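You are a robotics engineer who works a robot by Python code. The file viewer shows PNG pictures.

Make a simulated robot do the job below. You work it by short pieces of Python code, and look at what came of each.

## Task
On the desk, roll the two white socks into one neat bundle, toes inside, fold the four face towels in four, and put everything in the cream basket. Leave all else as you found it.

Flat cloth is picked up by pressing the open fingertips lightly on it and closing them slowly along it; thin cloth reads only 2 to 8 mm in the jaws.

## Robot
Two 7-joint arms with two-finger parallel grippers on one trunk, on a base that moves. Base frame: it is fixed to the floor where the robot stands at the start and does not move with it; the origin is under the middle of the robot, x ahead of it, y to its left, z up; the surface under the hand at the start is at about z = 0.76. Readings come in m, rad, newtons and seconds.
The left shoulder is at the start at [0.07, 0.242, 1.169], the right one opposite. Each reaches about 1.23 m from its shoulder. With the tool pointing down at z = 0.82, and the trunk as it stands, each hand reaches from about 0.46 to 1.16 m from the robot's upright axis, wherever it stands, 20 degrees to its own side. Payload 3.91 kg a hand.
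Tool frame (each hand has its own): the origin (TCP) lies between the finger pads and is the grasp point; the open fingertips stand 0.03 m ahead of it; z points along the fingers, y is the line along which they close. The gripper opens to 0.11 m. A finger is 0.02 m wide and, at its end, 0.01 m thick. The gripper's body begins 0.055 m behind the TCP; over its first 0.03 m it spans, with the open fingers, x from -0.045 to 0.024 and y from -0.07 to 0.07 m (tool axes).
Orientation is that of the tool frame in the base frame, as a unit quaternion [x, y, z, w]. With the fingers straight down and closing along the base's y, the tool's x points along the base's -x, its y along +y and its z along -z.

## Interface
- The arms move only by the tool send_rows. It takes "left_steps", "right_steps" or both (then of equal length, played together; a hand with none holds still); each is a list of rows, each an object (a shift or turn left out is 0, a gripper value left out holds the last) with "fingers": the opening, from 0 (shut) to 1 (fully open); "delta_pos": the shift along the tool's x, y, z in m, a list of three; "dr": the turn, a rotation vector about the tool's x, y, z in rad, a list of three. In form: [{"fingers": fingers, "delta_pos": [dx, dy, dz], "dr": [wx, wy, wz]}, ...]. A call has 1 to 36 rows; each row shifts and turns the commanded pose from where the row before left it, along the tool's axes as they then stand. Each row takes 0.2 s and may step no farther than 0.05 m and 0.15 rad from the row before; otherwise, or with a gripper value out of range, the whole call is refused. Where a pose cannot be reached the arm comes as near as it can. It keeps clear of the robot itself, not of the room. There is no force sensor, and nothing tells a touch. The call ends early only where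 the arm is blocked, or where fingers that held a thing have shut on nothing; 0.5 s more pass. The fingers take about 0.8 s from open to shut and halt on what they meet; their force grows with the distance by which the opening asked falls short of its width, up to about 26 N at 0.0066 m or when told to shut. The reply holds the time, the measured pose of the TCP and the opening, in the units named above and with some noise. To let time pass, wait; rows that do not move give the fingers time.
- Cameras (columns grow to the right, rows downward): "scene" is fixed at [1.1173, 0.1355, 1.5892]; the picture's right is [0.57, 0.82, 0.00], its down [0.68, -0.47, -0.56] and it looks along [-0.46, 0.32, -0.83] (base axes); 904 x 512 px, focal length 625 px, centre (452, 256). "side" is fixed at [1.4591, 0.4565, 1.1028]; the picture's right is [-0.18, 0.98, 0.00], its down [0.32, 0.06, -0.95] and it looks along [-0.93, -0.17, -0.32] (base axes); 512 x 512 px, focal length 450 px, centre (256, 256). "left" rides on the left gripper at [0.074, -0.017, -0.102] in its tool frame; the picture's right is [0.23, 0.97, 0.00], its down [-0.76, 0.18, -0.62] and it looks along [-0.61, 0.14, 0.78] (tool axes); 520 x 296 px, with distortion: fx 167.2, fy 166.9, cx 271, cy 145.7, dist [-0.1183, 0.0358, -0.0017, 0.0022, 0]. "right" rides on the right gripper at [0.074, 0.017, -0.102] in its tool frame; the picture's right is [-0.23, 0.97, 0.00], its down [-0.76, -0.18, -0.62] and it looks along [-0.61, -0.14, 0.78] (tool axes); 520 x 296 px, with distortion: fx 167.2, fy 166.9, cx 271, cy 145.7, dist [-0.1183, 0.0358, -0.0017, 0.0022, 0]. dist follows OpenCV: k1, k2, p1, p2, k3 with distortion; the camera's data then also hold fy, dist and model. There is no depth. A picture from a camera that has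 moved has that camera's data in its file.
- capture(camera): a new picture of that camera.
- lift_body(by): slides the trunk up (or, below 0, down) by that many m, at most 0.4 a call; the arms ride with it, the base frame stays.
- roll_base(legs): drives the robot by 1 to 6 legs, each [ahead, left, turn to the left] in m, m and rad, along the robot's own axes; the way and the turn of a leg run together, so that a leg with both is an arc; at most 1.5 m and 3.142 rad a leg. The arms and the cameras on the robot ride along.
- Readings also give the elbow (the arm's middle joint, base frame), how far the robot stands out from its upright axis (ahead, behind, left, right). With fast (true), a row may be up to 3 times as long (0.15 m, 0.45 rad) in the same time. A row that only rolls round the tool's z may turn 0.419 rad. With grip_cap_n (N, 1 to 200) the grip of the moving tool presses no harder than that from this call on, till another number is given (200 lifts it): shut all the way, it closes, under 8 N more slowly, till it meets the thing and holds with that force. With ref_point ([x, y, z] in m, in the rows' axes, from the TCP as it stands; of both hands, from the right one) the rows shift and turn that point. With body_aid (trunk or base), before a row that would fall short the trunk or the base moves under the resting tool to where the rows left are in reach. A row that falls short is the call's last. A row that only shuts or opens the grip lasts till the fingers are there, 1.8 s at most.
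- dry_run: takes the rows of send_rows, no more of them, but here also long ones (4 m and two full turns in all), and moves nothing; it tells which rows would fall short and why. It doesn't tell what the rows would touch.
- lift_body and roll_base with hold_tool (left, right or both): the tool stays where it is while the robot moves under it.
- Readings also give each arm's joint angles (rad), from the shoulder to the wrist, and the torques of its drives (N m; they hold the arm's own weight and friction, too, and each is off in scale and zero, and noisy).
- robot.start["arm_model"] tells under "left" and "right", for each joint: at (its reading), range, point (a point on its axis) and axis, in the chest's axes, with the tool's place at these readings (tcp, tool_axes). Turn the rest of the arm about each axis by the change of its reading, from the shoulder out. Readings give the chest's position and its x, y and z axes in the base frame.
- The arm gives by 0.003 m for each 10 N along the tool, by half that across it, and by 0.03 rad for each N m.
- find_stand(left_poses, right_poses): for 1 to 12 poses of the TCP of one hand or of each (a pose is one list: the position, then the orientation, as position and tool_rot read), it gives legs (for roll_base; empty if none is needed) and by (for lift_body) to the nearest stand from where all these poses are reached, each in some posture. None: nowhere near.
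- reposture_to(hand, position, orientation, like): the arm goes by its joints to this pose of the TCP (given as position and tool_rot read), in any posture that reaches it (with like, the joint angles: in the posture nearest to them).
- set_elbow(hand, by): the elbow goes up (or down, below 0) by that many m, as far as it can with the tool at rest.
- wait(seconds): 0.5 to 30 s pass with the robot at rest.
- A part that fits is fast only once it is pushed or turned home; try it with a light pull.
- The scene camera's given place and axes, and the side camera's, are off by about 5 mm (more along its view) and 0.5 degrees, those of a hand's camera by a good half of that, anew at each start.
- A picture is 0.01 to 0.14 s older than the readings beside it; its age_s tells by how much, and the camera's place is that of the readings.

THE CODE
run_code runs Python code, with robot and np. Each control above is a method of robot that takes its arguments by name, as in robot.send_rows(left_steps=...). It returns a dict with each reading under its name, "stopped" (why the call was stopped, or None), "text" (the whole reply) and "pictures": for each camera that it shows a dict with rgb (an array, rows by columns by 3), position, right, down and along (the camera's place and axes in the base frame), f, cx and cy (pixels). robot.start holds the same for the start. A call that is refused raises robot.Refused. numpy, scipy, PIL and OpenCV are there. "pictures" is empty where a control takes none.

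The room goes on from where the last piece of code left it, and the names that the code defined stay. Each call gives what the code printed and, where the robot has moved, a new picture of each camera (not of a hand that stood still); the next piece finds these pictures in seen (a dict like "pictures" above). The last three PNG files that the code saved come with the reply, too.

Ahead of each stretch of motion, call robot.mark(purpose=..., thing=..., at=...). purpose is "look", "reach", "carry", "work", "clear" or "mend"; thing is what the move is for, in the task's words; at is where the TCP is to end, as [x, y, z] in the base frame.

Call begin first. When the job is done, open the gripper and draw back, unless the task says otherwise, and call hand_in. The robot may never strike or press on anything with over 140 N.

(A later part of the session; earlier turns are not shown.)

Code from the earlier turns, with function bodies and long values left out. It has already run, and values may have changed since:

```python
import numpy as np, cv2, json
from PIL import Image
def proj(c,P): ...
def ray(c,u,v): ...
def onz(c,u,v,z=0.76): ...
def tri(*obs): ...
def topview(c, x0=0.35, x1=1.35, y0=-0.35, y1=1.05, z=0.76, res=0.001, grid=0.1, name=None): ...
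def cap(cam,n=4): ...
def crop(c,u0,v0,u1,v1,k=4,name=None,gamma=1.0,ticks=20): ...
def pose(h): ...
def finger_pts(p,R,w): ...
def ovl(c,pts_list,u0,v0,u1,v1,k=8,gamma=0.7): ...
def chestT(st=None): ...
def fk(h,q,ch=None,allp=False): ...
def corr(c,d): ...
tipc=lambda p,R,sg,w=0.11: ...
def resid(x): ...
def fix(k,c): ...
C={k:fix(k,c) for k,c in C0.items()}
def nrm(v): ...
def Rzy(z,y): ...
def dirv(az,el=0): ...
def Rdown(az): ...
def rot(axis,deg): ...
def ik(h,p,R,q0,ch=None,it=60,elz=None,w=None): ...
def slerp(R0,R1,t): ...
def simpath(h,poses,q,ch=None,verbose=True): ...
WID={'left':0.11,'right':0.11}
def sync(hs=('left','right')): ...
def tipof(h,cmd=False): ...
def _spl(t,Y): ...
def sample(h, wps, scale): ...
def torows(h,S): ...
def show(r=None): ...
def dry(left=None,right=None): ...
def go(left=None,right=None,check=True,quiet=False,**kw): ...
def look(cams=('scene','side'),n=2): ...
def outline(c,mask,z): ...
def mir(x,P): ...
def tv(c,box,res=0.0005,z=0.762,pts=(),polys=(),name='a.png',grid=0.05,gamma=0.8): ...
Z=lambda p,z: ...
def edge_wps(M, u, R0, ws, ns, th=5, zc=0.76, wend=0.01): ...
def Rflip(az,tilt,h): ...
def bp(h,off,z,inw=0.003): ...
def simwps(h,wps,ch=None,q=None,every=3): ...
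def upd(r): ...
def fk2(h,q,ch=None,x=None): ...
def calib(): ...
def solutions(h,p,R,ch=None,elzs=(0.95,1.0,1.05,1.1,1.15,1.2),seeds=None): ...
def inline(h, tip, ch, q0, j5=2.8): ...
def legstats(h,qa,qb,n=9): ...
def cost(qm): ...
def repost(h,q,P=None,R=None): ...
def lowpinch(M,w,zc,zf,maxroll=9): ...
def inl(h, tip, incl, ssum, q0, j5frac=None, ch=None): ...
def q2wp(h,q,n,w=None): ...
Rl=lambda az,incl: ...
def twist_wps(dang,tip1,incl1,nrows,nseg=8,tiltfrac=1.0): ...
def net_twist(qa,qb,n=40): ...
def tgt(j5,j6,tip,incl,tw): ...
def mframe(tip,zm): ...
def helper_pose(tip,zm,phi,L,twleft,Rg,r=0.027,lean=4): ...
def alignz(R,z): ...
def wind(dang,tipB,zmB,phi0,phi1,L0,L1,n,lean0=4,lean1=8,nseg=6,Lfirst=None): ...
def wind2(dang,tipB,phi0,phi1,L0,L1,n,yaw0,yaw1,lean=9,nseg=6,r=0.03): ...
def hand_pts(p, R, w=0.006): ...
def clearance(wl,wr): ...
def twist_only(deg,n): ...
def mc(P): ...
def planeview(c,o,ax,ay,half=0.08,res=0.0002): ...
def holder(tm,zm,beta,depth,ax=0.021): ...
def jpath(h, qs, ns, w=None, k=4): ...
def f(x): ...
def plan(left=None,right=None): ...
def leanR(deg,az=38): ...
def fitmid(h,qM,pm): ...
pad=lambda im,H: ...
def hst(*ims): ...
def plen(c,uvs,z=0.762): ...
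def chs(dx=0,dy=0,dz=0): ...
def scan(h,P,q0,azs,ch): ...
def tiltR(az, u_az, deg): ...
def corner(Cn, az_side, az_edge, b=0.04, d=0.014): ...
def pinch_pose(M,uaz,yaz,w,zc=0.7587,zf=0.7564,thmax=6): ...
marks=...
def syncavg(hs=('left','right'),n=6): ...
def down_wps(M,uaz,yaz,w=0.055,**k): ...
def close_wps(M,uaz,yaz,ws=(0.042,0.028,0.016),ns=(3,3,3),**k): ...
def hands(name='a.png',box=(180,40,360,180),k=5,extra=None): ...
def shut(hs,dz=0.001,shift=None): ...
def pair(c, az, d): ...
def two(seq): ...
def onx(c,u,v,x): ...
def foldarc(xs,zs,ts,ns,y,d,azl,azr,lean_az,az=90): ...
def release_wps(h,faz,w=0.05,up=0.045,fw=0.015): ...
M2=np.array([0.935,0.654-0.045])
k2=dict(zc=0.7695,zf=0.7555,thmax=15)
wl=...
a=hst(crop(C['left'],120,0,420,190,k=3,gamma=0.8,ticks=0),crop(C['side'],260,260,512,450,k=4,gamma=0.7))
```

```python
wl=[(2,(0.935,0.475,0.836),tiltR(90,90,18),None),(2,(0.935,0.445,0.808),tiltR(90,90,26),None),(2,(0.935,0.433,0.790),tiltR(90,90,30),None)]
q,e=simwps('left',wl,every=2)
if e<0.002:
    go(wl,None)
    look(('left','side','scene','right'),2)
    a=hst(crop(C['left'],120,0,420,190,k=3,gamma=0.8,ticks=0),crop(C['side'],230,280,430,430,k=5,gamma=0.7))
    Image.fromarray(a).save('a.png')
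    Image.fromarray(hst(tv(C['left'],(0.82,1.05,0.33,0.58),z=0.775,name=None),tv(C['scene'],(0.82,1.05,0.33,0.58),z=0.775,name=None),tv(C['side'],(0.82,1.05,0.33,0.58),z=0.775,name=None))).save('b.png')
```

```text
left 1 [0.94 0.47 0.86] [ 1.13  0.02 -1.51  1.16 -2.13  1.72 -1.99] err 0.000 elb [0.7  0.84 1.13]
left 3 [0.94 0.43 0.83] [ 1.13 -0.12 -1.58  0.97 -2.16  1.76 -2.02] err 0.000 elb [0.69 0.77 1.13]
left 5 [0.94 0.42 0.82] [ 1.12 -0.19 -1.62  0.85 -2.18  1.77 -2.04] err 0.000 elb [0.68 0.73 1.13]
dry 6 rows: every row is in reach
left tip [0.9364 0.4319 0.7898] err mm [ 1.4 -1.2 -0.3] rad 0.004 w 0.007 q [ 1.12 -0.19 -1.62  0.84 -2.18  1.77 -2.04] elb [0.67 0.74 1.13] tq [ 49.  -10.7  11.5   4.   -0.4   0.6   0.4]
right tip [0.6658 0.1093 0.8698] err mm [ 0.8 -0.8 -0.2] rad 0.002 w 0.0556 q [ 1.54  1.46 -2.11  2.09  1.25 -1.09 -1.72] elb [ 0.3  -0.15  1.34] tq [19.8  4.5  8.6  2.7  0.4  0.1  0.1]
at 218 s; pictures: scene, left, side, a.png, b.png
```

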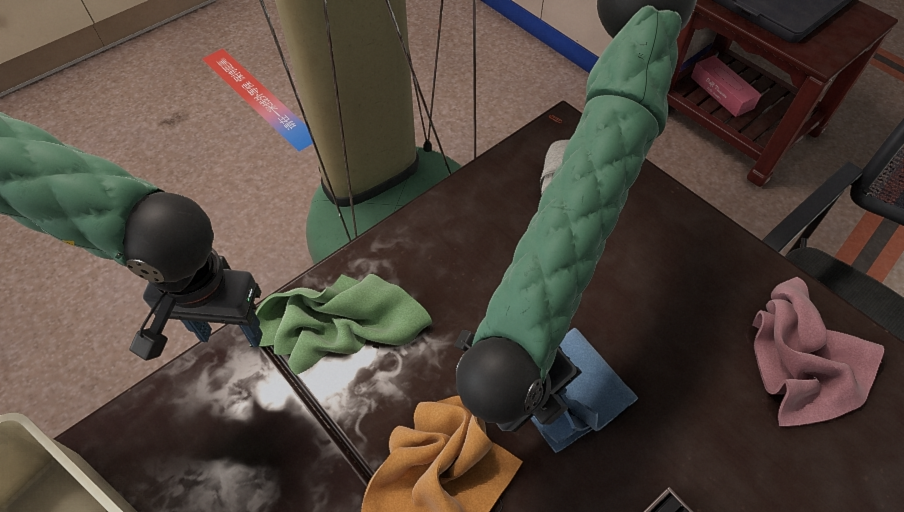

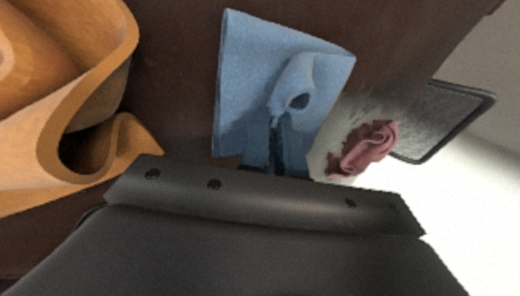

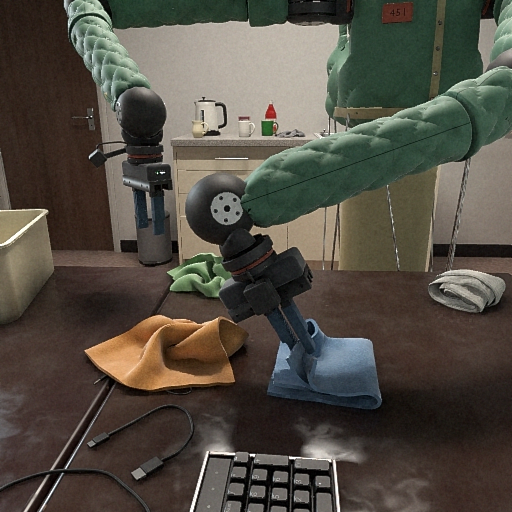

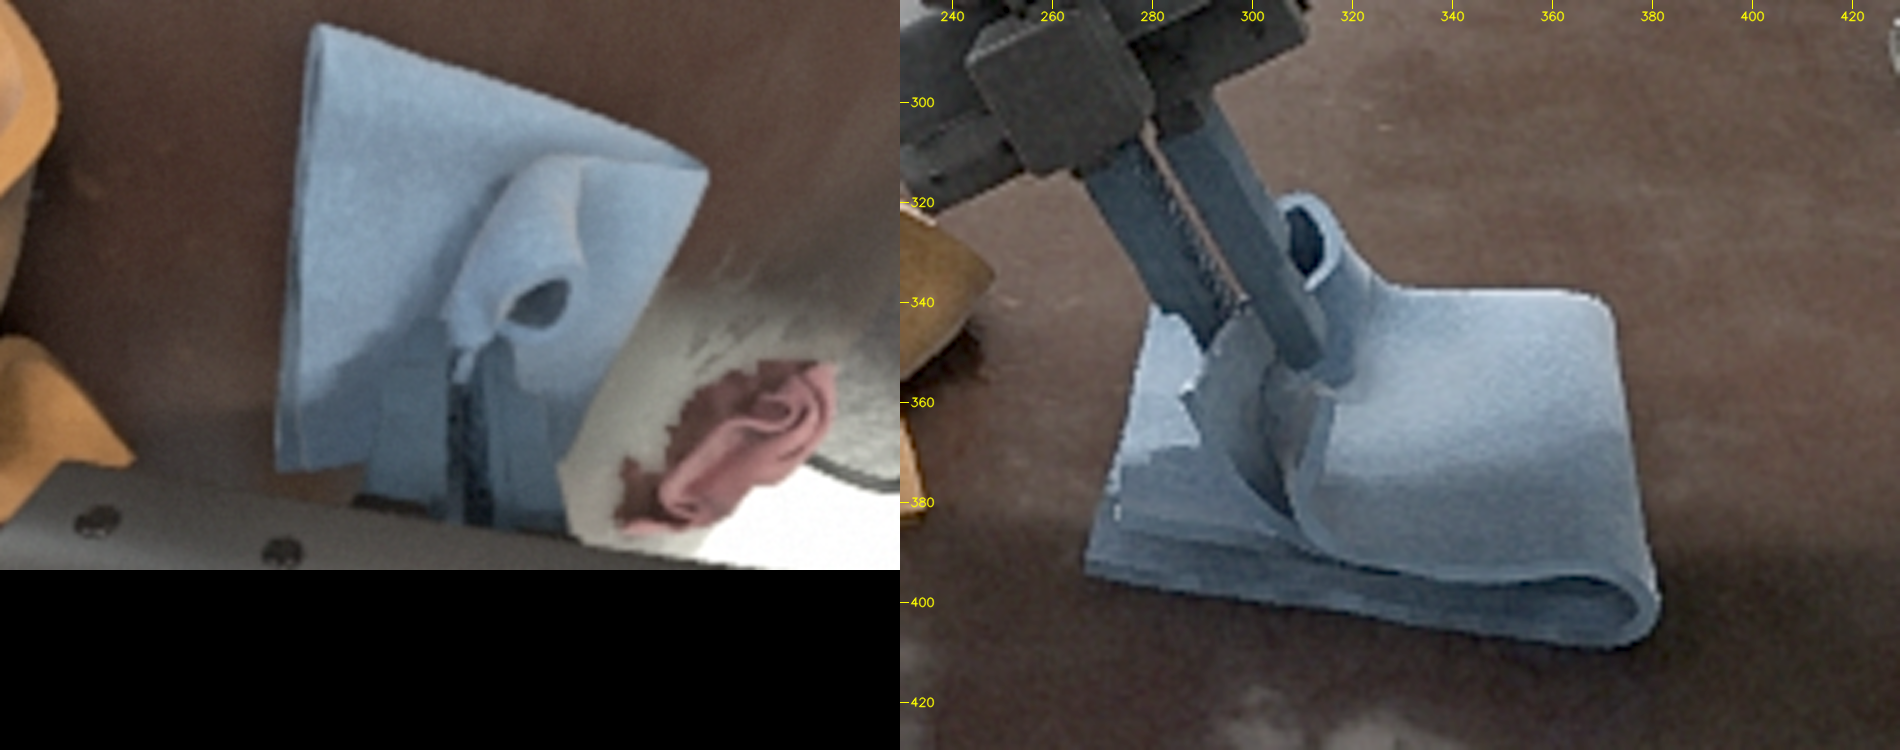

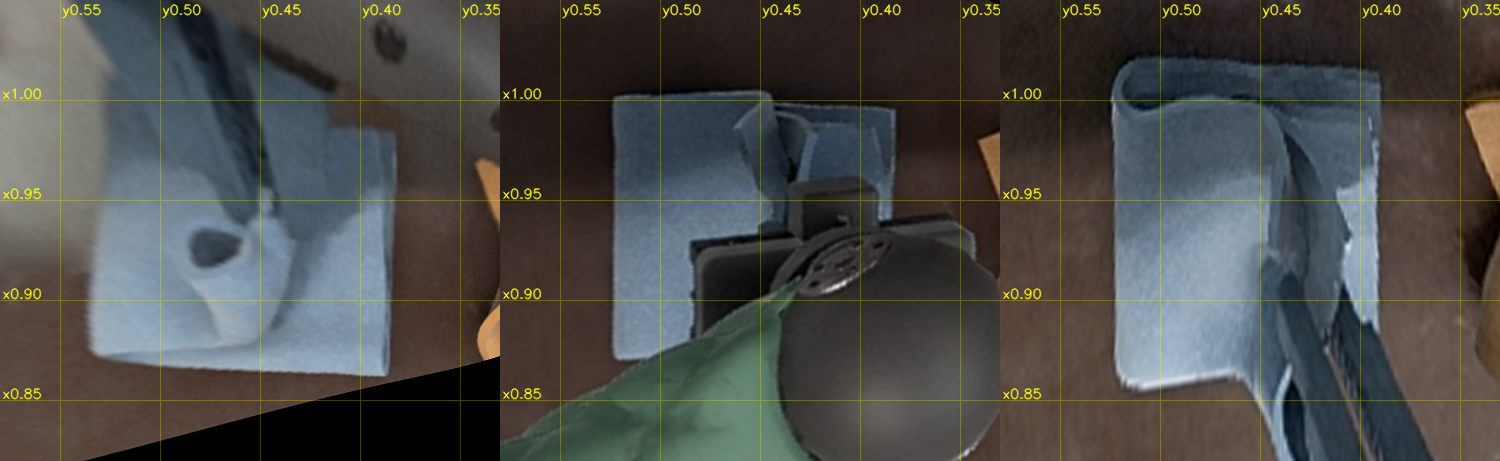

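```python
robot.mark(purpose='clear',thing='blue face towel',at=[0.935,0.37,0.87])
WID['left']=0.012
w=release_wps('left',270,w=0.05,up=0.035,fw=0.03)
w=[(w[0][0],w[0][1]+[0,-0.003,0],None,0.05),w[1]]
q,e=simwps('left',w,every=3)
go(w,None)
look(('left','side','scene'),2)
a=hst(crop(C['left'],120,0,420,190,k=3,gamma=0.8,ticks=0),crop(C['side'],230,280,430,430,k=5,gamma=0.7))
Image.fromarray(a).save('a.png')
```

```text
left 2 [0.94 0.4  0.83] [ 1.13 -0.23 -1.61  0.81 -2.17  1.78 -2.05] err 0.000 elb [0.68 0.71 1.13]
left 5 [0.94 0.37 0.87] [ 1.16 -0.27 -1.6   0.79 -2.16  1.82 -2.05] err 0.000 elb [0.68 0.69 1.15]
dry 6 rows: every row is in reach
left tip [0.9358 0.3832 0.8408] err mm [ 0.8 -1.3  1. ] rad 0.003 w 0.0503 q [ 1.17 -0.27 -1.61  0.78 -2.14  1.82 -2.05] elb [0.67 0.69 1.16] tq [ 49.3 -10.2  10.5   4.7  -0.2   0.4   0.2]
right tip [0.6659 0.1094 0.8697] err mm [ 0.8 -0.7 -0.3] rad 0.005 w 0.0556 q [ 1.54  1.45 -2.11  2.09  1.25 -1.09 -1.72] elb [ 0.3  -0.15  1.34] tq [19.9  2.8  9.2  2.7  0.3  0.2  0.1]
at 220 s; pictures: scene, left, side, a.png
```

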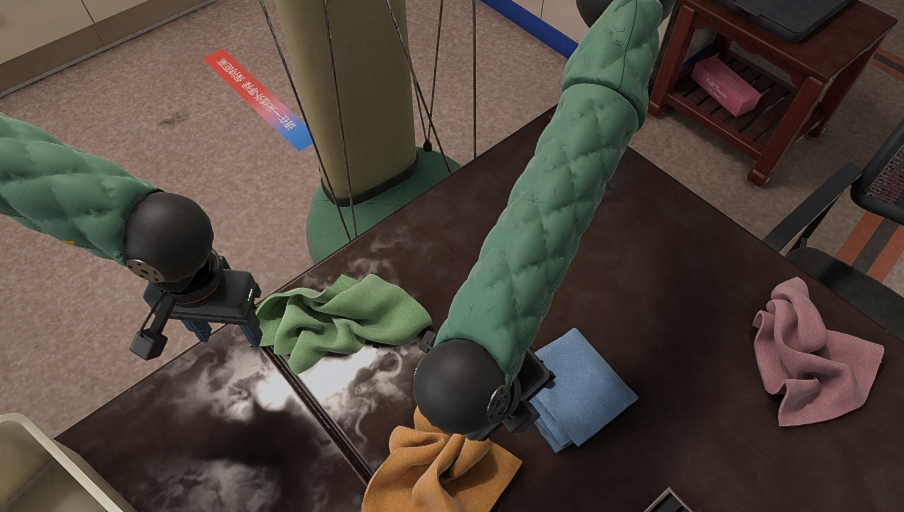

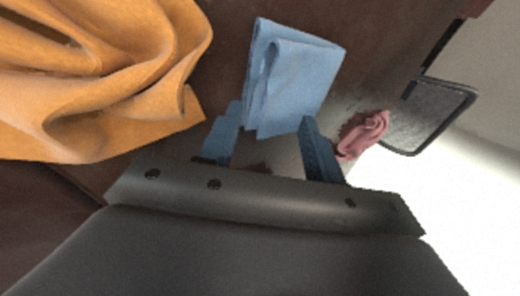

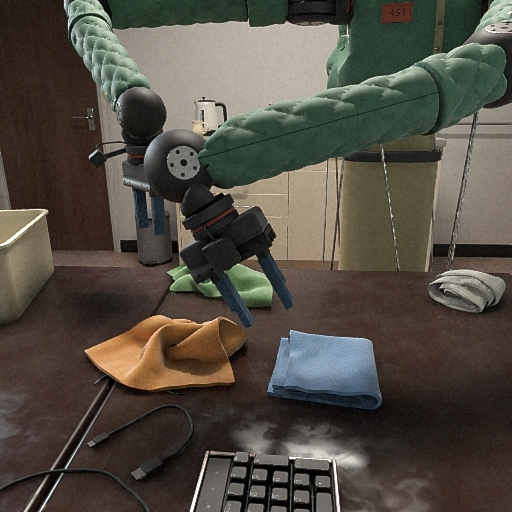

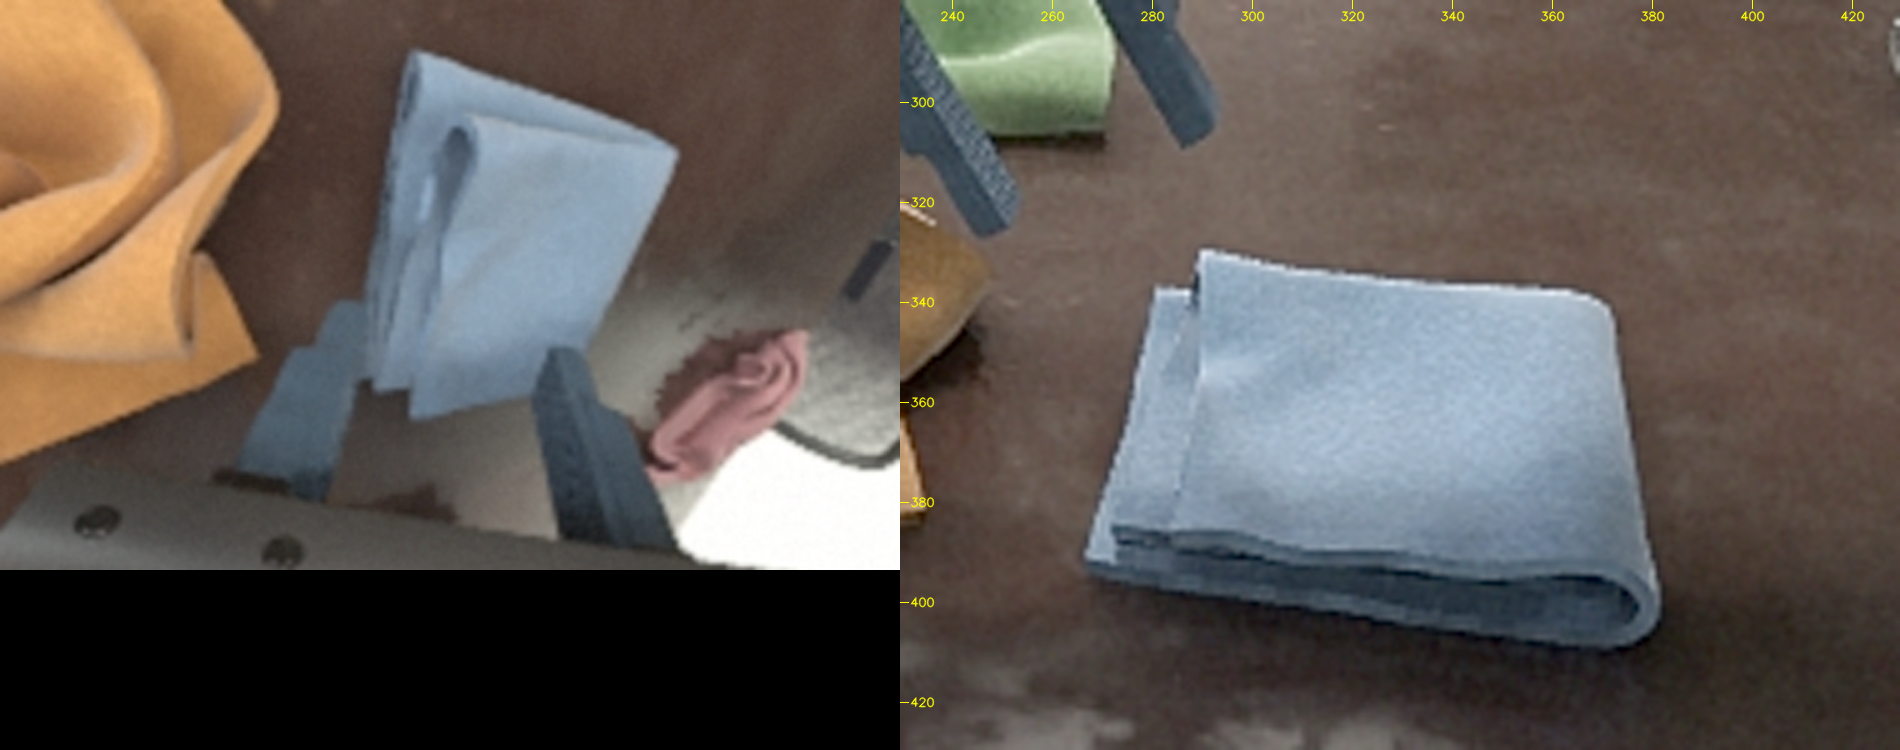

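```python
CBL=dict(C)
wl=[(5,(0.83,0.37,0.88),tiltR(135,90,12),None),(6,(0.68,0.35,0.875),Rdown(190),0.055)]
simwps('left',wl,every=4)
print(clearance(wl,[(11,None,None,None)]))
robot.mark(purpose='reach',thing='green face towel',at=[0.68,0.35,0.905])
go(wl,None)
look(('left','right','side','scene'),4)
crop(C['left'],130,0,430,170,k=5,gamma=0.8,name='a.png')
crop(C['right'],150,70,330,190,k=8,gamma=0.8,name='b.png')
```

```text
left 3 [0.85 0.37 0.91] [ 1.08 -0.09 -1.42  1.24 -2.16  1.84 -1.25] err 0.000 elb [0.69 0.78 1.11]
left 7 [0.75 0.36 0.91] [ 0.88 -0.03 -1.29  1.55 -2.29  1.87 -0.43] err 0.000 elb [0.63 0.82 1.02]
left 10 [0.68 0.35 0.9 ] [ 0.74 -0.02 -1.25  1.7  -2.42  1.89  0.02] err 0.000 elb [0.58 0.82 0.97]
[0.168 0.153 0.136 0.12  0.107 0.094 0.083 0.075 0.071 0.07  0.072]
dry 14 rows: every row is in reach
left tip [0.6795 0.3493 0.8751] err mm [-0.4 -0.7  0.1] rad 0.004 w 0.0533 q [ 0.9   0.02 -1.41  1.7  -2.24  1.76  0.15] elb [0.63 0.85 1.03] tq [ 38.1 -12.   15.    7.8  -0.1   0.1   0.5]
right tip [0.6658 0.1094 0.8699] err mm [ 0.8 -0.7 -0.1] rad 0.002 w 0.0556 q [ 1.54  1.45 -2.11  2.09  1.25 -1.08 -1.72] elb [ 0.3  -0.15  1.34] tq [19.3  3.9  9.3  2.1  0.5  0.3 -0.1]
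at 223 s; pictures: scene, left, side, a.png, b.png
```

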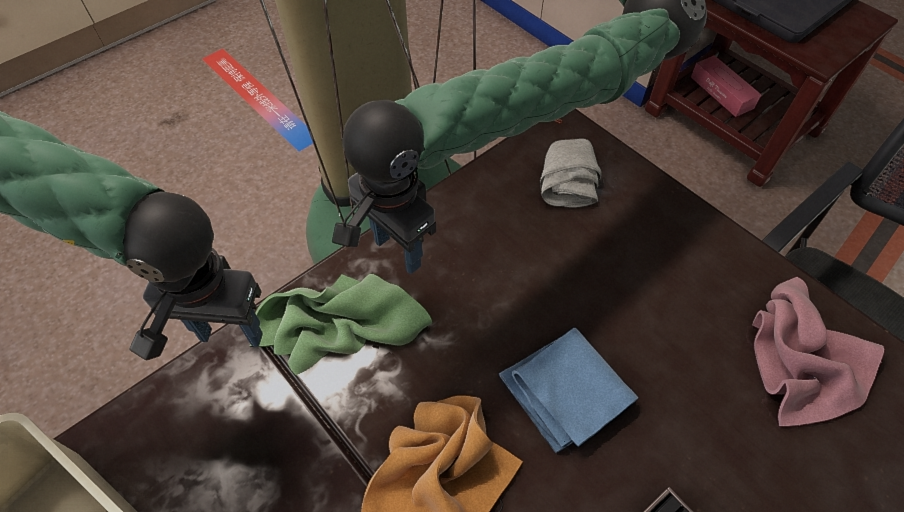

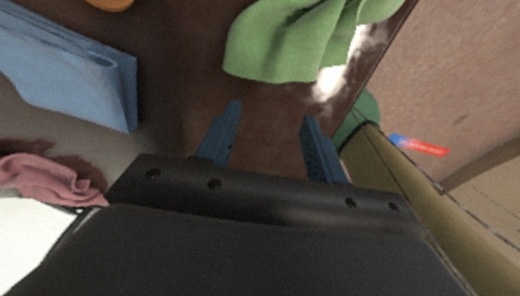

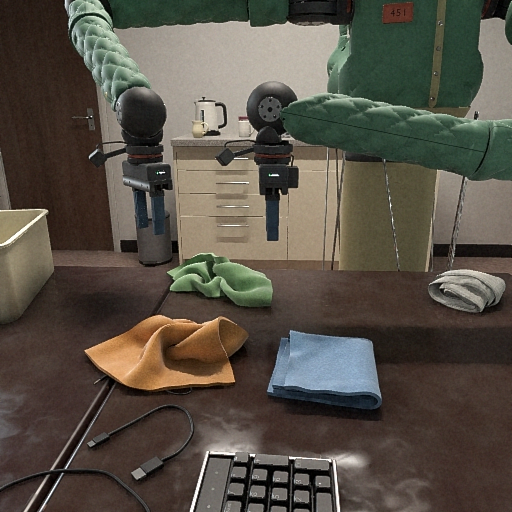

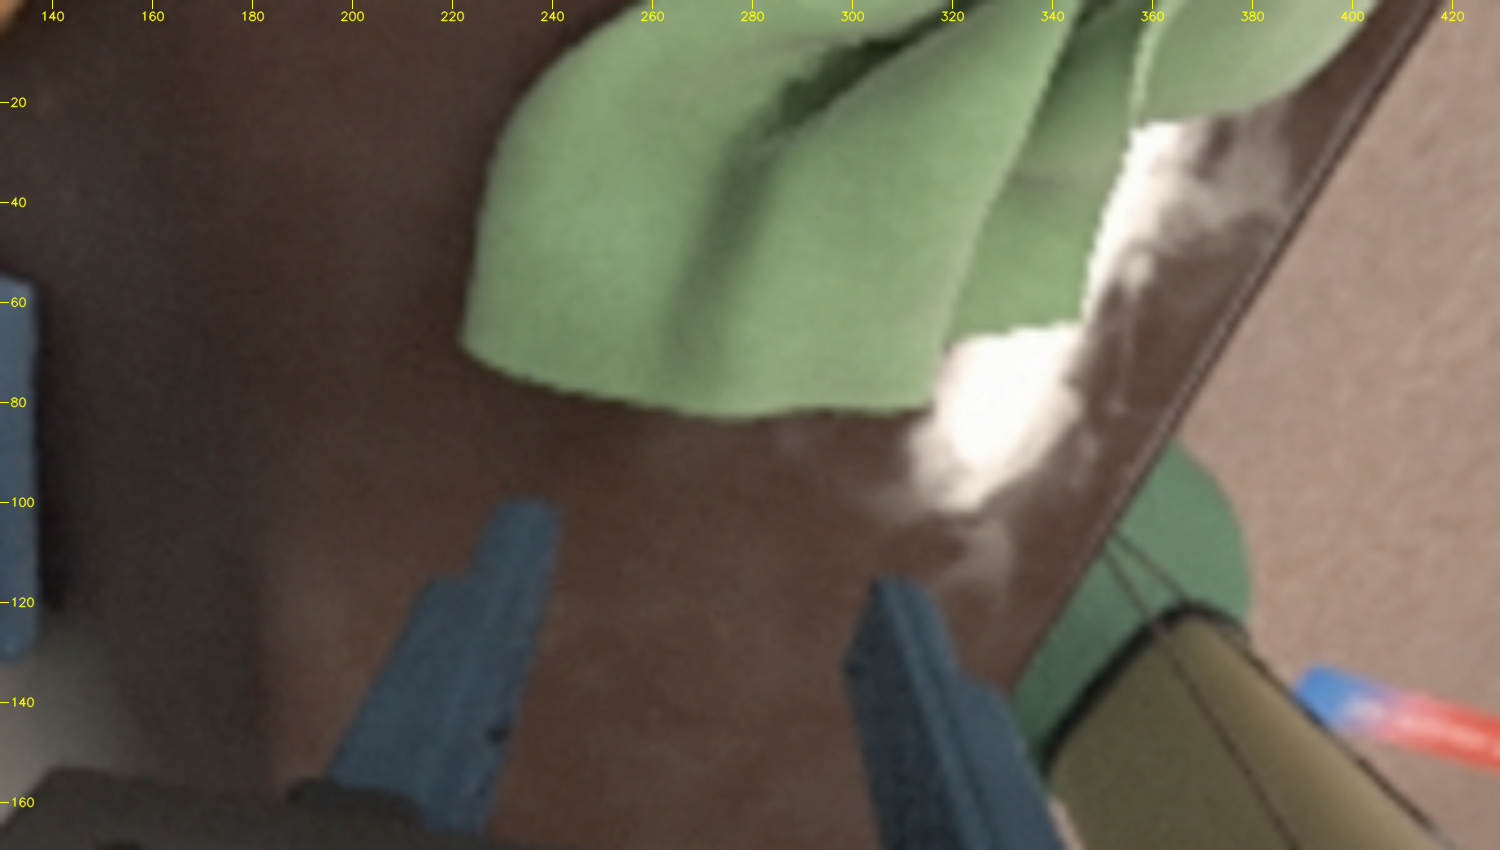

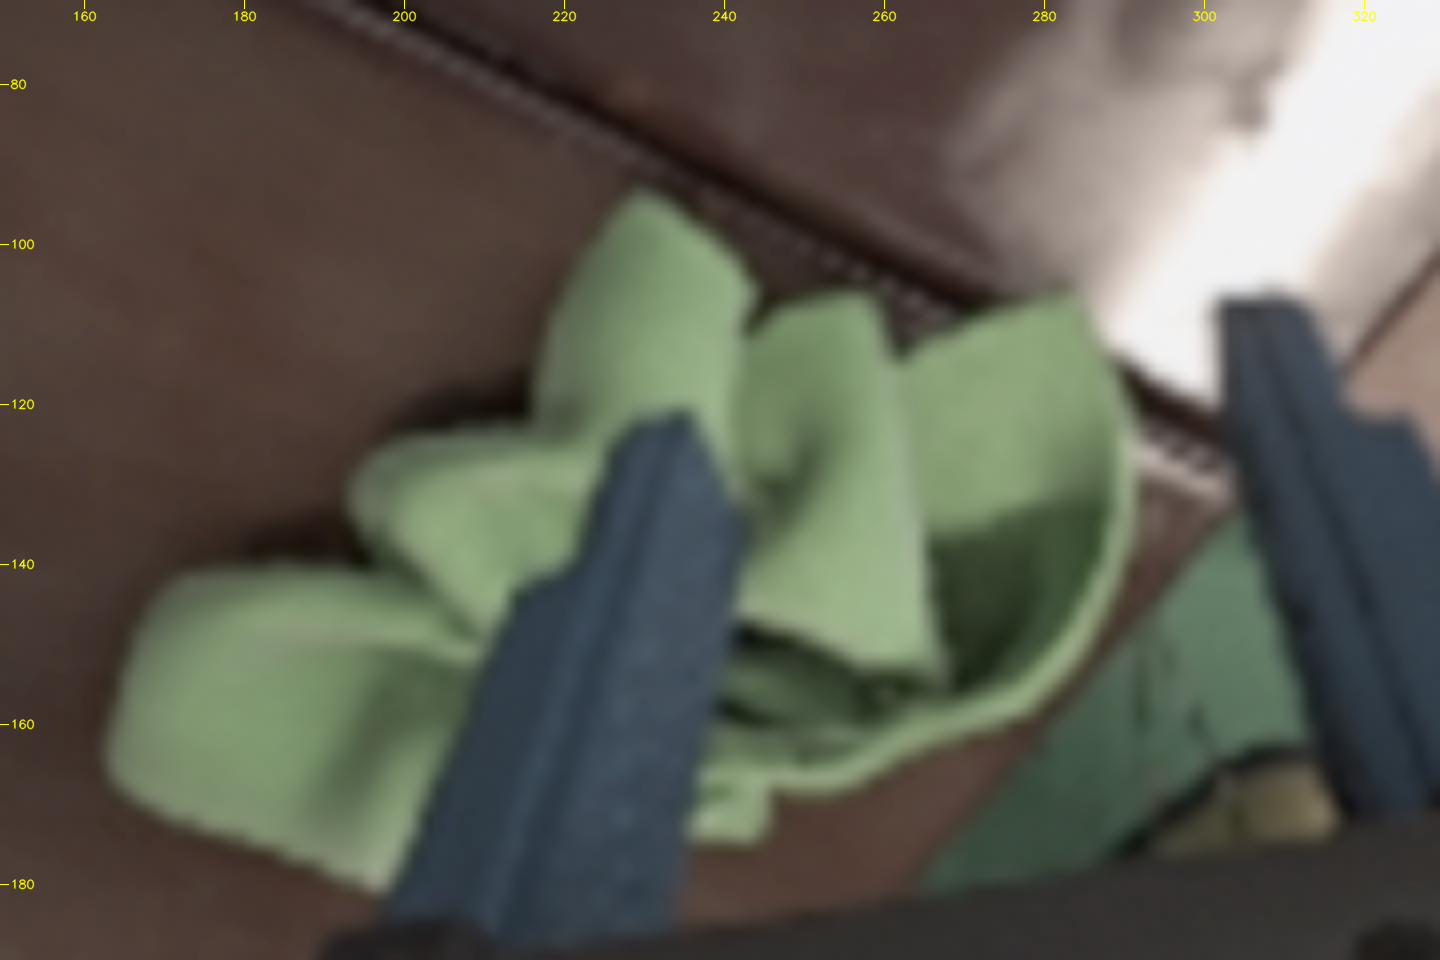

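```python
cl,cr,cs,cd=C['left'],C['right'],C['scene'],C['side']
def epi(ca,uva,cb,poly,zr=(0.755,0.83)):
    # point of ray (ca,uva) whose picture in cb lies nearest the polyline
    zs=np.linspace(*zr,151);P=np.array([onz(ca,*uva,z) for z in zs]);uv=proj(cb,P);poly=np.array(poly,float)
    Q=np.vstack([np.linspace(poly[i],poly[i+1],40) for i in range(len(poly)-1)])
    d=np.linalg.norm(uv[:,None]-Q[None],axis=2).min(1);i=d.argmin();return np.round(P[i],4),round(d[i],2)
print('B',tri((cl,347,63.5),(cs,341.5,273.7)))
print('C',tri((cl,222,68),(cs,432,322),(cd,270.5,303)))
print('fold tip',tri((cl,316,80),(cs,371,273)))
print('wave',tri((cl,357,24),(cs,326,287)))
print('A',tri((cr,283.5,106),(cs,249.3,345.5),(cd,166.2,272)))
print('D',tri((cr,229.5,93),(cs,296,374),(cd,169.3,290)))
print('2nd fold tip',tri((cr,258,106),(cs,274,353)))
print('2nd fold top',tri((cr,267,154),(cs,290,297)))
near=[(249.3,345.5),(250.5,328),(254,314),(261,302),(272,294),(286,293),(300,290),(315,295),(326,288)]
for uv in[(288,115),(290,128),(288,141),(283,151),(277,157),(264,161),(254,166)]: print('near edge',uv,epi(cr,uv,cs,near))
side=[(432,322),(421,304),(398,286),(371,273)]
for uv in[(232,74),(250,79),(275,83),(300,81)]: print('left side edge',uv,epi(cl,uv,cs,side))
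ridge=[(169,289),(174,282),(182,276),(192,273),(200,277)]
for uv in[(291,367),(289,360),(295,346),(303,331)]: print('D ridge',uv,epi(cs,uv,cd,ridge))
ov=[(371,273),(360,282),(340,293),(320,308)]
for uv in[(319,66),(326,44),(335,22)]: print('overhang',uv,epi(cl,uv,cs,ov))
```

```text
B (array([0.60778645, 0.28331968, 0.79208984]), array([0.0015, 0.0015]))
C (array([0.74708237, 0.35650059, 0.77090377]), array([0.0022, 0.0022, 0.0013]))
fold tip (array([0.62995576, 0.31950876, 0.7878821 ]), array([0.003, 0.003]))
wave (array([0.6348747 , 0.24914979, 0.82207525]), array([0.0006, 0.0006]))
A (array([0.63055587, 0.12139094, 0.77115739]), array([0.002 , 0.0025, 0.0012]))
D (array([0.70514873, 0.15566113, 0.76457401]), array([0.0016, 0.0026, 0.0016]))
2nd fold tip (array([0.66314518, 0.14351954, 0.77750603]), array([0.0006, 0.0006]))
2nd fold top (array([0.60305782, 0.20190771, 0.79048331]), array([0.0018, 0.0018]))
near edge (288, 115) (array([0.6205, 0.127 , 0.7805]), np.float64(0.04))
near edge (290, 128) (array([0.6076, 0.1387, 0.7895]), np.float64(0.15))
near edge (288, 141) (array([0.6021, 0.1516, 0.804 ]), np.float64(0.1))
near edge (283, 151) (array([0.6044, 0.1617, 0.819 ]), np.float64(0.09))
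near edge (277, 157) (array([0.5908, 0.1919, 0.7965]), np.float64(0.06))
near edge (264, 161) (array([0.5967, 0.2217, 0.785 ]), np.float64(0.13))
near edge (254, 166) (array([0.6157, 0.2221, 0.8085]), np.float64(0.06))
left side edge (232, 74) (array([0.7342, 0.359 , 0.767 ]), np.float64(0.04))
left side edge (250, 79) (array([0.7088, 0.336 , 0.83  ]), np.float64(0.14))
left side edge (275, 83) (array([0.6799, 0.3356, 0.8095]), np.float64(0.12))
left side edge (300, 81) (array([0.6553, 0.3207, 0.8145]), np.float64(0.08))
D ridge (291, 367) (array([0.6897, 0.1544, 0.7665]), np.float64(0.03))
D ridge (289, 360) (array([0.6805, 0.1568, 0.7705]), np.float64(0.12))
D ridge (295, 346) (array([0.6714, 0.1731, 0.781 ]), np.float64(0.09))
D ridge (303, 331) (array([0.654 , 0.1936, 0.7765]), np.float64(0.09))
overhang (319, 66) (array([0.6352, 0.3   , 0.788 ]), np.float64(0.08))
overhang (326, 44) (array([0.6472, 0.2755, 0.808 ]), np.float64(0.21))
overhang (335, 22) (array([0.6517, 0.2553, 0.8135]), np.float64(0.13))
at 223 s; pictures: none, as the robot has not moved
```

```python
print('B',tri((cl,347,63.5),(cr,245,174.5)),tri((cs,341.5,273.7),(cr,245,174.5)),tri((cl,347,63.5),(cs,341.5,273.7),(cr,245,174.5)))
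for z in(0.762,0.775,0.79): 
    P=onz(cs,341.5,273.7,z);print(z,np.round(P,3),np.round(proj(cl,P),1),np.round(proj(cr,P),1),np.round(proj(cd,P),1))
for k in ('CG','CBL'):
    for h in('left','right'):
        c=globals()[k][h];print(k,h,np.round(c['position'],3),np.round(proj(c,(0.6,0.285,0.775)),1))
# calibration check on known desk-level points (blue quarter corners / orange corner)
for P in[(0.994,0.389,0.762),(0.97807,0.34389,0.7638)]: print(np.round(proj(cl,P),1),np.round(proj(cr,P),1))
Image.fromarray(np.vstack([crop(cl,0,0,520,200,k=3,gamma=0.8),crop(cr,0,0,520,200,k=3,gamma=0.8)])).save('a.png')
```

```text
B (array([0.60017605, 0.28258051, 0.77688416]), array([0.0009, 0.0009])) (array([0.59783148, 0.2875832 , 0.7724261 ]), array([0.001, 0.001])) (array([0.59940851, 0.28461537, 0.77584634]), array([0.0021, 0.0026, 0.0013]))
0.762 [0.59  0.29  0.762] [345.2  68.8] [248.5 173.3] [249.3 273.4]
0.775 [0.598 0.287 0.775] [344.9  66.9] [245.  175.7] [247.3 268.9]
0.79 [0.608 0.285 0.79 ] [344.5  64.3] [240.7 178.8] [245.1 263.6]
CG left [0.861 0.643 0.899] [nan nan]
CG right [0.712 0.047 1.002] [245.  174.8]
CBL left [0.863 0.301 0.947] [nan nan]
CBL right [0.712 0.047 1.002] [244.9 174.8]
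[-12.3  -5.1] [ -1.4 101.3]
[-52.2 -78.2] [ 6.4 84.9]
at 223 s; pictures: a.png
```

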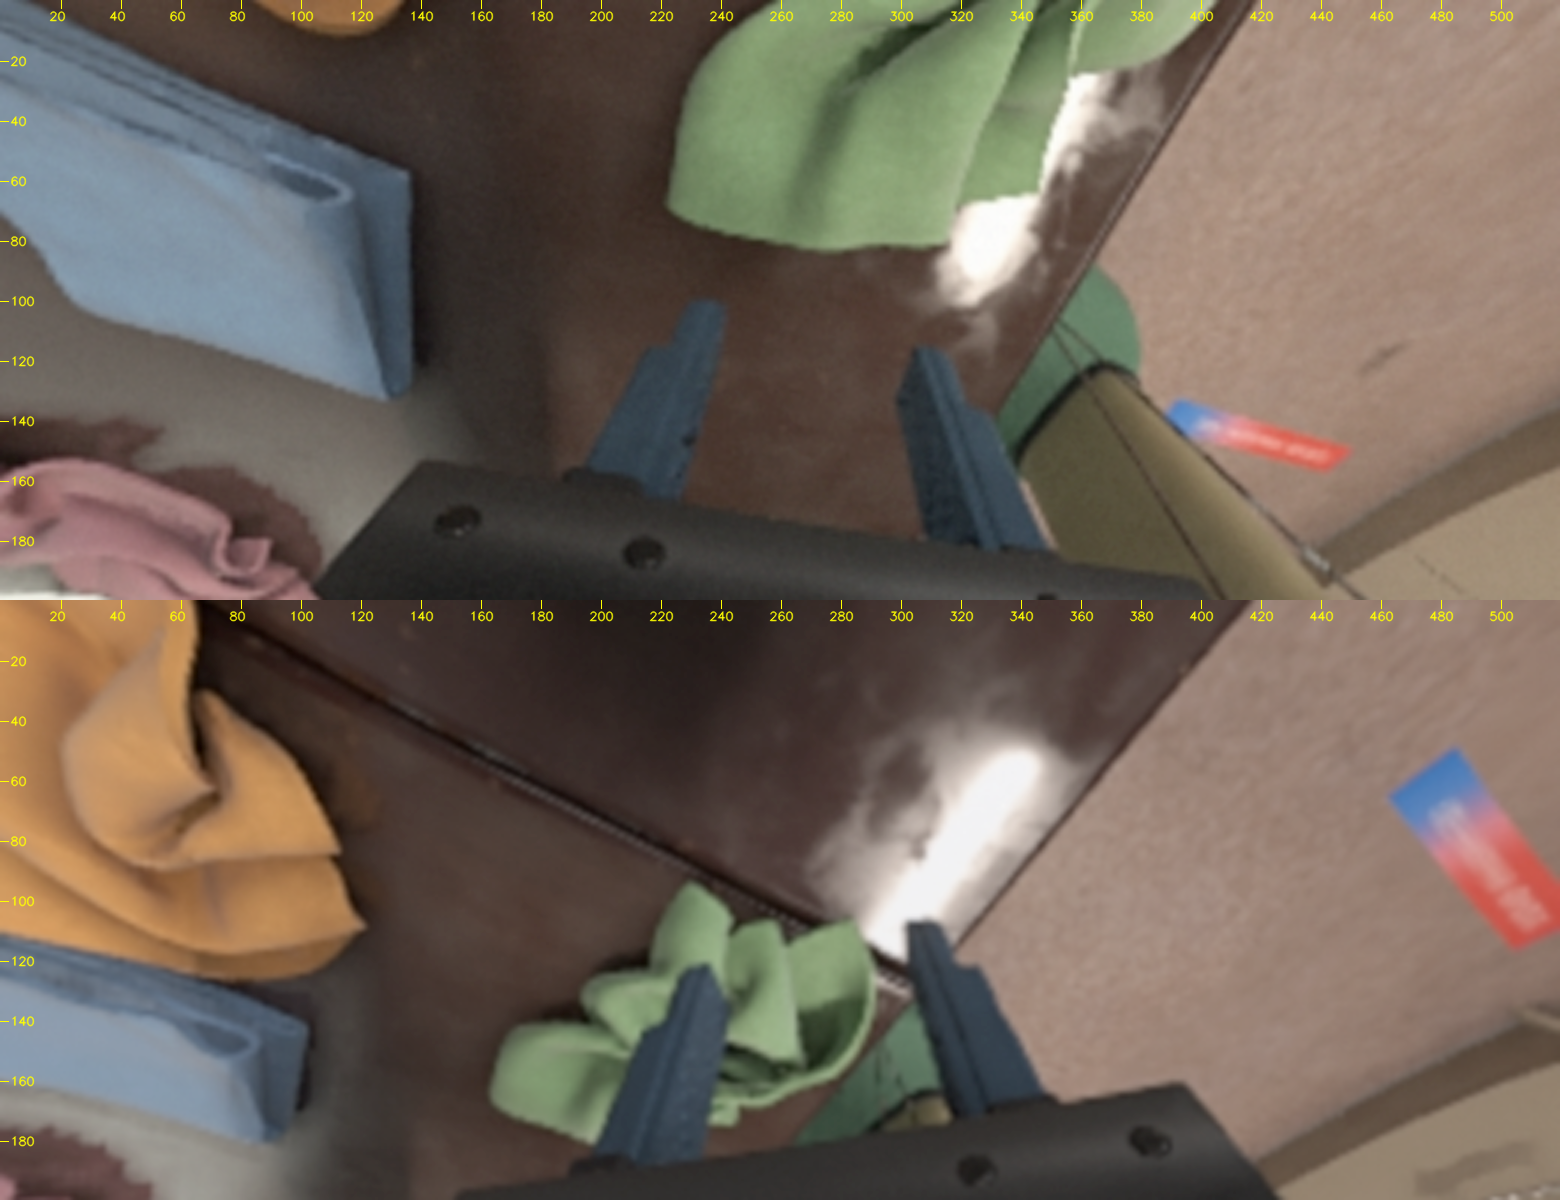

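```python
sync()
MB=np.array([0.629,0.278]);kB=dict(zc=0.7625,zf=0.7555,thmax=10)
cB,RB=pinch_pose(MB,195,195,0.048,**kB)
wl=[(5,cB+0.012*dirv(195)+[0,0,0.052],RB,0.048)]
print(clearance(wl+[(4,cB,RB,0.048)],[(9,None,None,None)]));simwps('left',wl,every=5)
robot.mark(purpose='reach',thing='green face towel',at=[float(a) for a in cB+[0,0,0.03]])
go(wl,None)
CG2=dict(C);look(('left','right','side','scene'),3)
def fingerpts(c,R,w):
    return [c+R@np.array([sx*0.01,sy*(w/2+t),0]) for sy in(-1,1) for t in(0,0.01) for sx in(-1,1)]
im=marks(C['left'],fingerpts(cB,RB,0.048),k=5)[0:850,700:2000];Image.fromarray(im).save('a.png')
```

```text
[0.058 0.045 0.038 0.028 0.029 0.035 0.042 0.05  0.055]
left 4 [0.59 0.27 0.84] [ 0.81 -0.13 -1.56  1.61 -2.44  1.74  0.35] err 0.000 elb [0.6  0.76 0.99]
dry 5 rows: every row is in reach
left tip [0.5953 0.2682 0.8105] err mm [ 0.9 -0.5 -1.1] rad 0.008 w 0.0493 q [ 0.88 -0.13 -1.62  1.61 -2.38  1.69  0.41] elb [0.61 0.77 1.02] tq [ 33.8 -17.5  15.7   9.1  -0.   -0.    0.4]
right tip [0.6659 0.1094 0.8699] err mm [0. 0. 0.] rad 0.003 w 0.0556 q [ 1.54  1.45 -2.11  2.09  1.25 -1.09 -1.72] elb [ 0.31 -0.15  1.34] tq [19.8  3.6  9.7  3.2  0.4  0.1  0. ]
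at 225 s; pictures: scene, left, side, a.png
```

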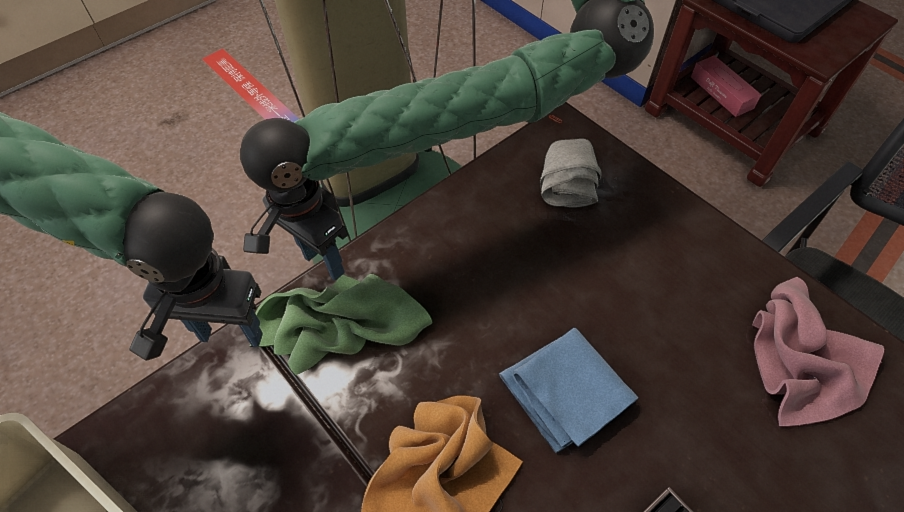

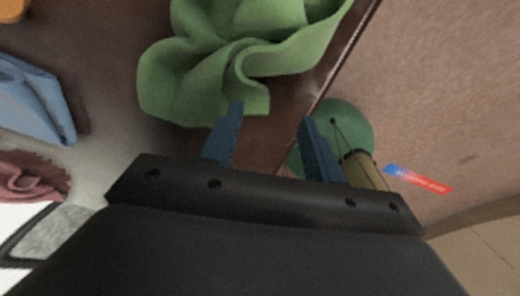

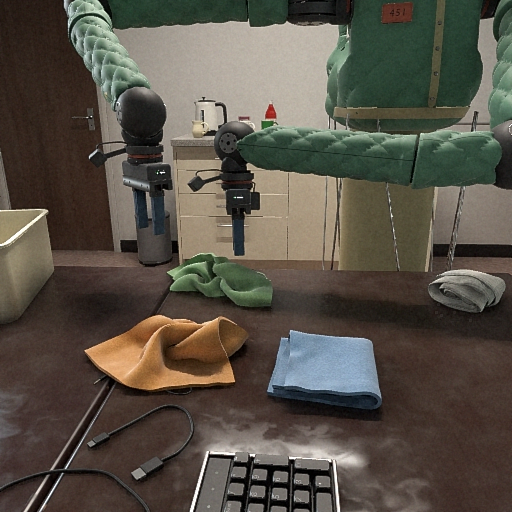

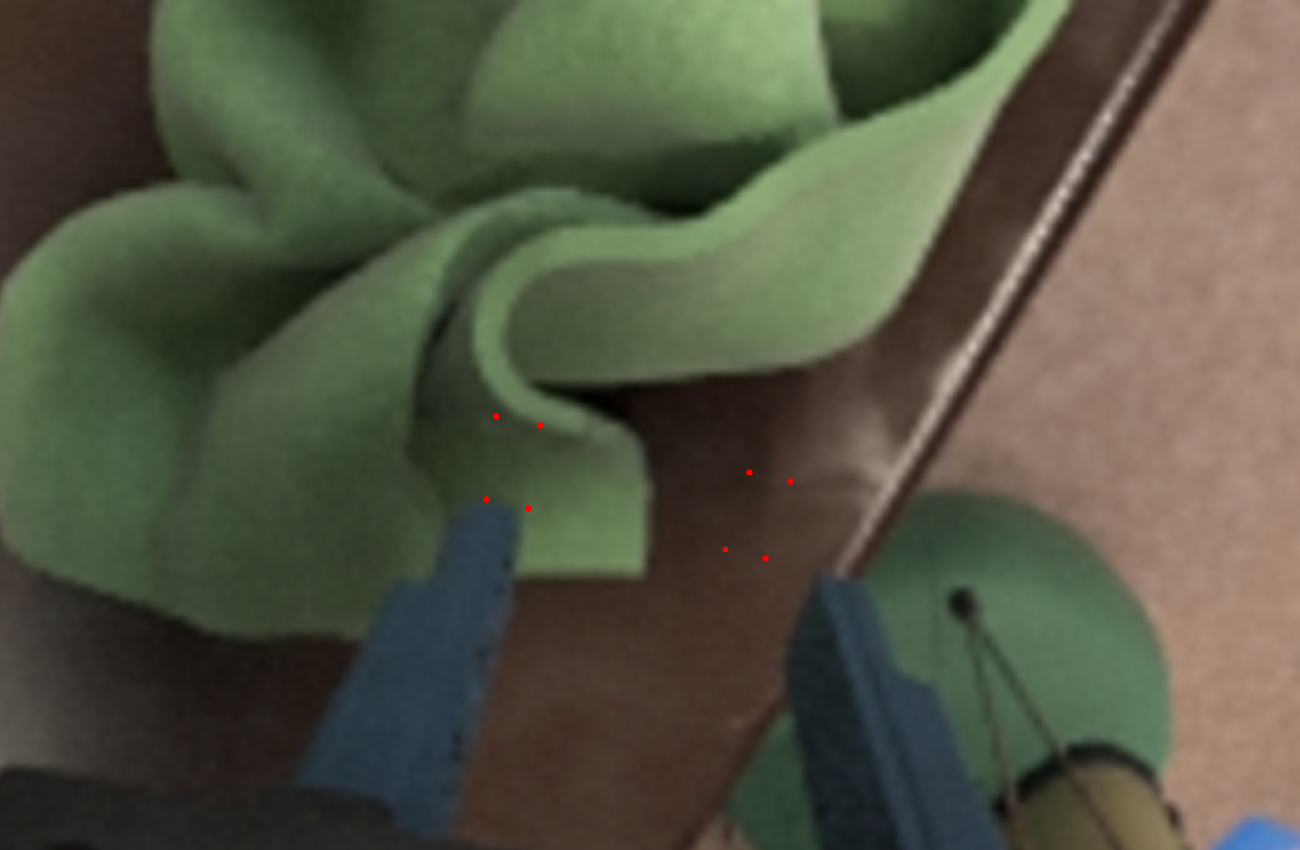

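```python
cl2=C['left']
PB=tri((cl2,268.6,114.8),(CG2['left'],347,63.5),(CG2['right'],245,174.5));print(PB)
print(onz(cl2,269.6,97,0.768),onz(cl2,244,114.6,0.765),onz(cl2,267,86,0.766))
print(tri((cl2,234.5,64),(CG2['left'],357,24)),tri((cl2,234.5,64),(cs,326,287)))
print(epi(cl2,(228.5,102),CG2['left'],[(316,80),(319,66),(326,44),(335,22)]),epi(cl2,(221.5,88),CG2['left'],[(316,80),(319,66),(326,44),(335,22)]))
tv(cl2,(0.55,0.70,0.22,0.34),res=0.0002,z=0.765,grid=0.01,name='a.png')
```

```text
(array([0.5979183 , 0.28322767, 0.77471356]), array([0.0025, 0.0007, 0.0025]))
[0.6038671  0.26634074 0.768     ] [0.6204843  0.30314965 0.765     ] [0.61194355 0.25764253 0.766     ]
(array([0.63708406, 0.24288514, 0.81782881]), array([0.0068, 0.0068])) (array([0.63891611, 0.24248327, 0.8236088 ]), array([0.0068, 0.0068]))
(array([0.6393, 0.2838, 0.7895]), np.float64(0.16)) (array([0.6473, 0.2663, 0.804 ]), np.float64(0.09))
at 225 s; pictures: a.png
```

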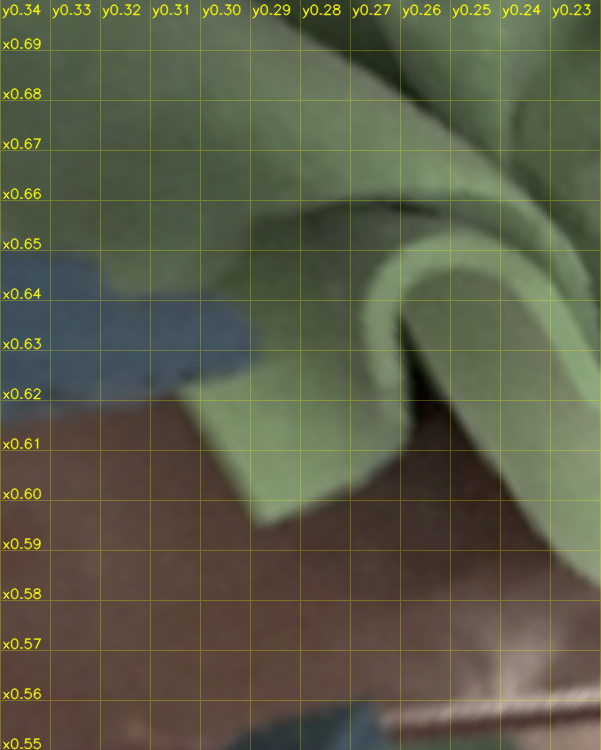

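```python
sync(['left'])
MB=np.array([0.631,0.2885]);kB=dict(zc=0.7625,zf=0.7555,thmax=11)
cB,RB=pinch_pose(MB,210,210,0.048,**kB)
wl=[(3,cB+0.009*dirv(210)+[0,0,0.018],RB,0.048),(3,cB,RB,0.048)]+close_wps(MB,210,210,ws=(0.036,0.026,0.016),ns=(3,3,3),**kB)
print(clearance(wl,[(15,None,None,None)]))
try: go(wl,None)
except RuntimeError as e: print(e)
look(('left',),2);a=crop(C['left'],180,40,360,180,k=5,gamma=0.8,ticks=0)
shut(('left',),dz=0.0005,shift={'left':-0.004*dirv(210)})
look(('left','scene'),2);Image.fromarray(hst(a,crop(C['left'],180,40,360,180,k=5,gamma=0.8,ticks=0))).save('a.png')
```

```text
[0.03  0.035 0.042 0.044 0.044 0.043 0.043 0.043 0.043 0.043 0.043 0.043
 0.043 0.043 0.043]
dry 15 rows: every row is in reach
STOPPED stopped in row 15 (left hand): the held thing left the tool; the commanded pose is now the measured one
left tip [0.6219 0.2835 0.7633] err mm [-1.6 -0.7  2.5] rad 0.020 w 0.0143 q [ 0.86 -0.13 -1.64  1.52 -2.43  1.67  0.61] elb [0.6  0.77 1.01] tq [ 34.2 -16.8  13.6   9.8  -0.3   0.1   0.4]
right tip [0.6663 0.1096 0.8698] err mm [ 0.5  0.2 -0.1] rad 0.002 w 0.0556 q [ 1.54  1.45 -2.11  2.09  1.25 -1.08 -1.72] elb [ 0.31 -0.15  1.34] tq [20.3  5.1  9.8  2.4  0.2  0.   0. ]
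stopped
left tip [0.6244 0.2851 0.7635] err mm [-1.  -0.4 -0.3] rad 0.002 w 0.0043 q [ 0.86 -0.12 -1.64  1.52 -2.42  1.66  0.61] elb [0.6  0.77 1.01] tq [ 33.8 -16.2  13.    6.8  -0.1  -0.2   0.5]
right tip [0.6658 0.1094 0.8699] err mm [0. 0. 0.] rad 0.000 w 0.0556 q [ 1.54  1.45 -2.11  2.09  1.25 -1.08 -1.72] elb [ 0.31 -0.15  1.34] tq [19.2  4.5  8.9  1.9  0.4  0.3  0.1]
at 229 s; pictures: scene, left, side, a.png
```

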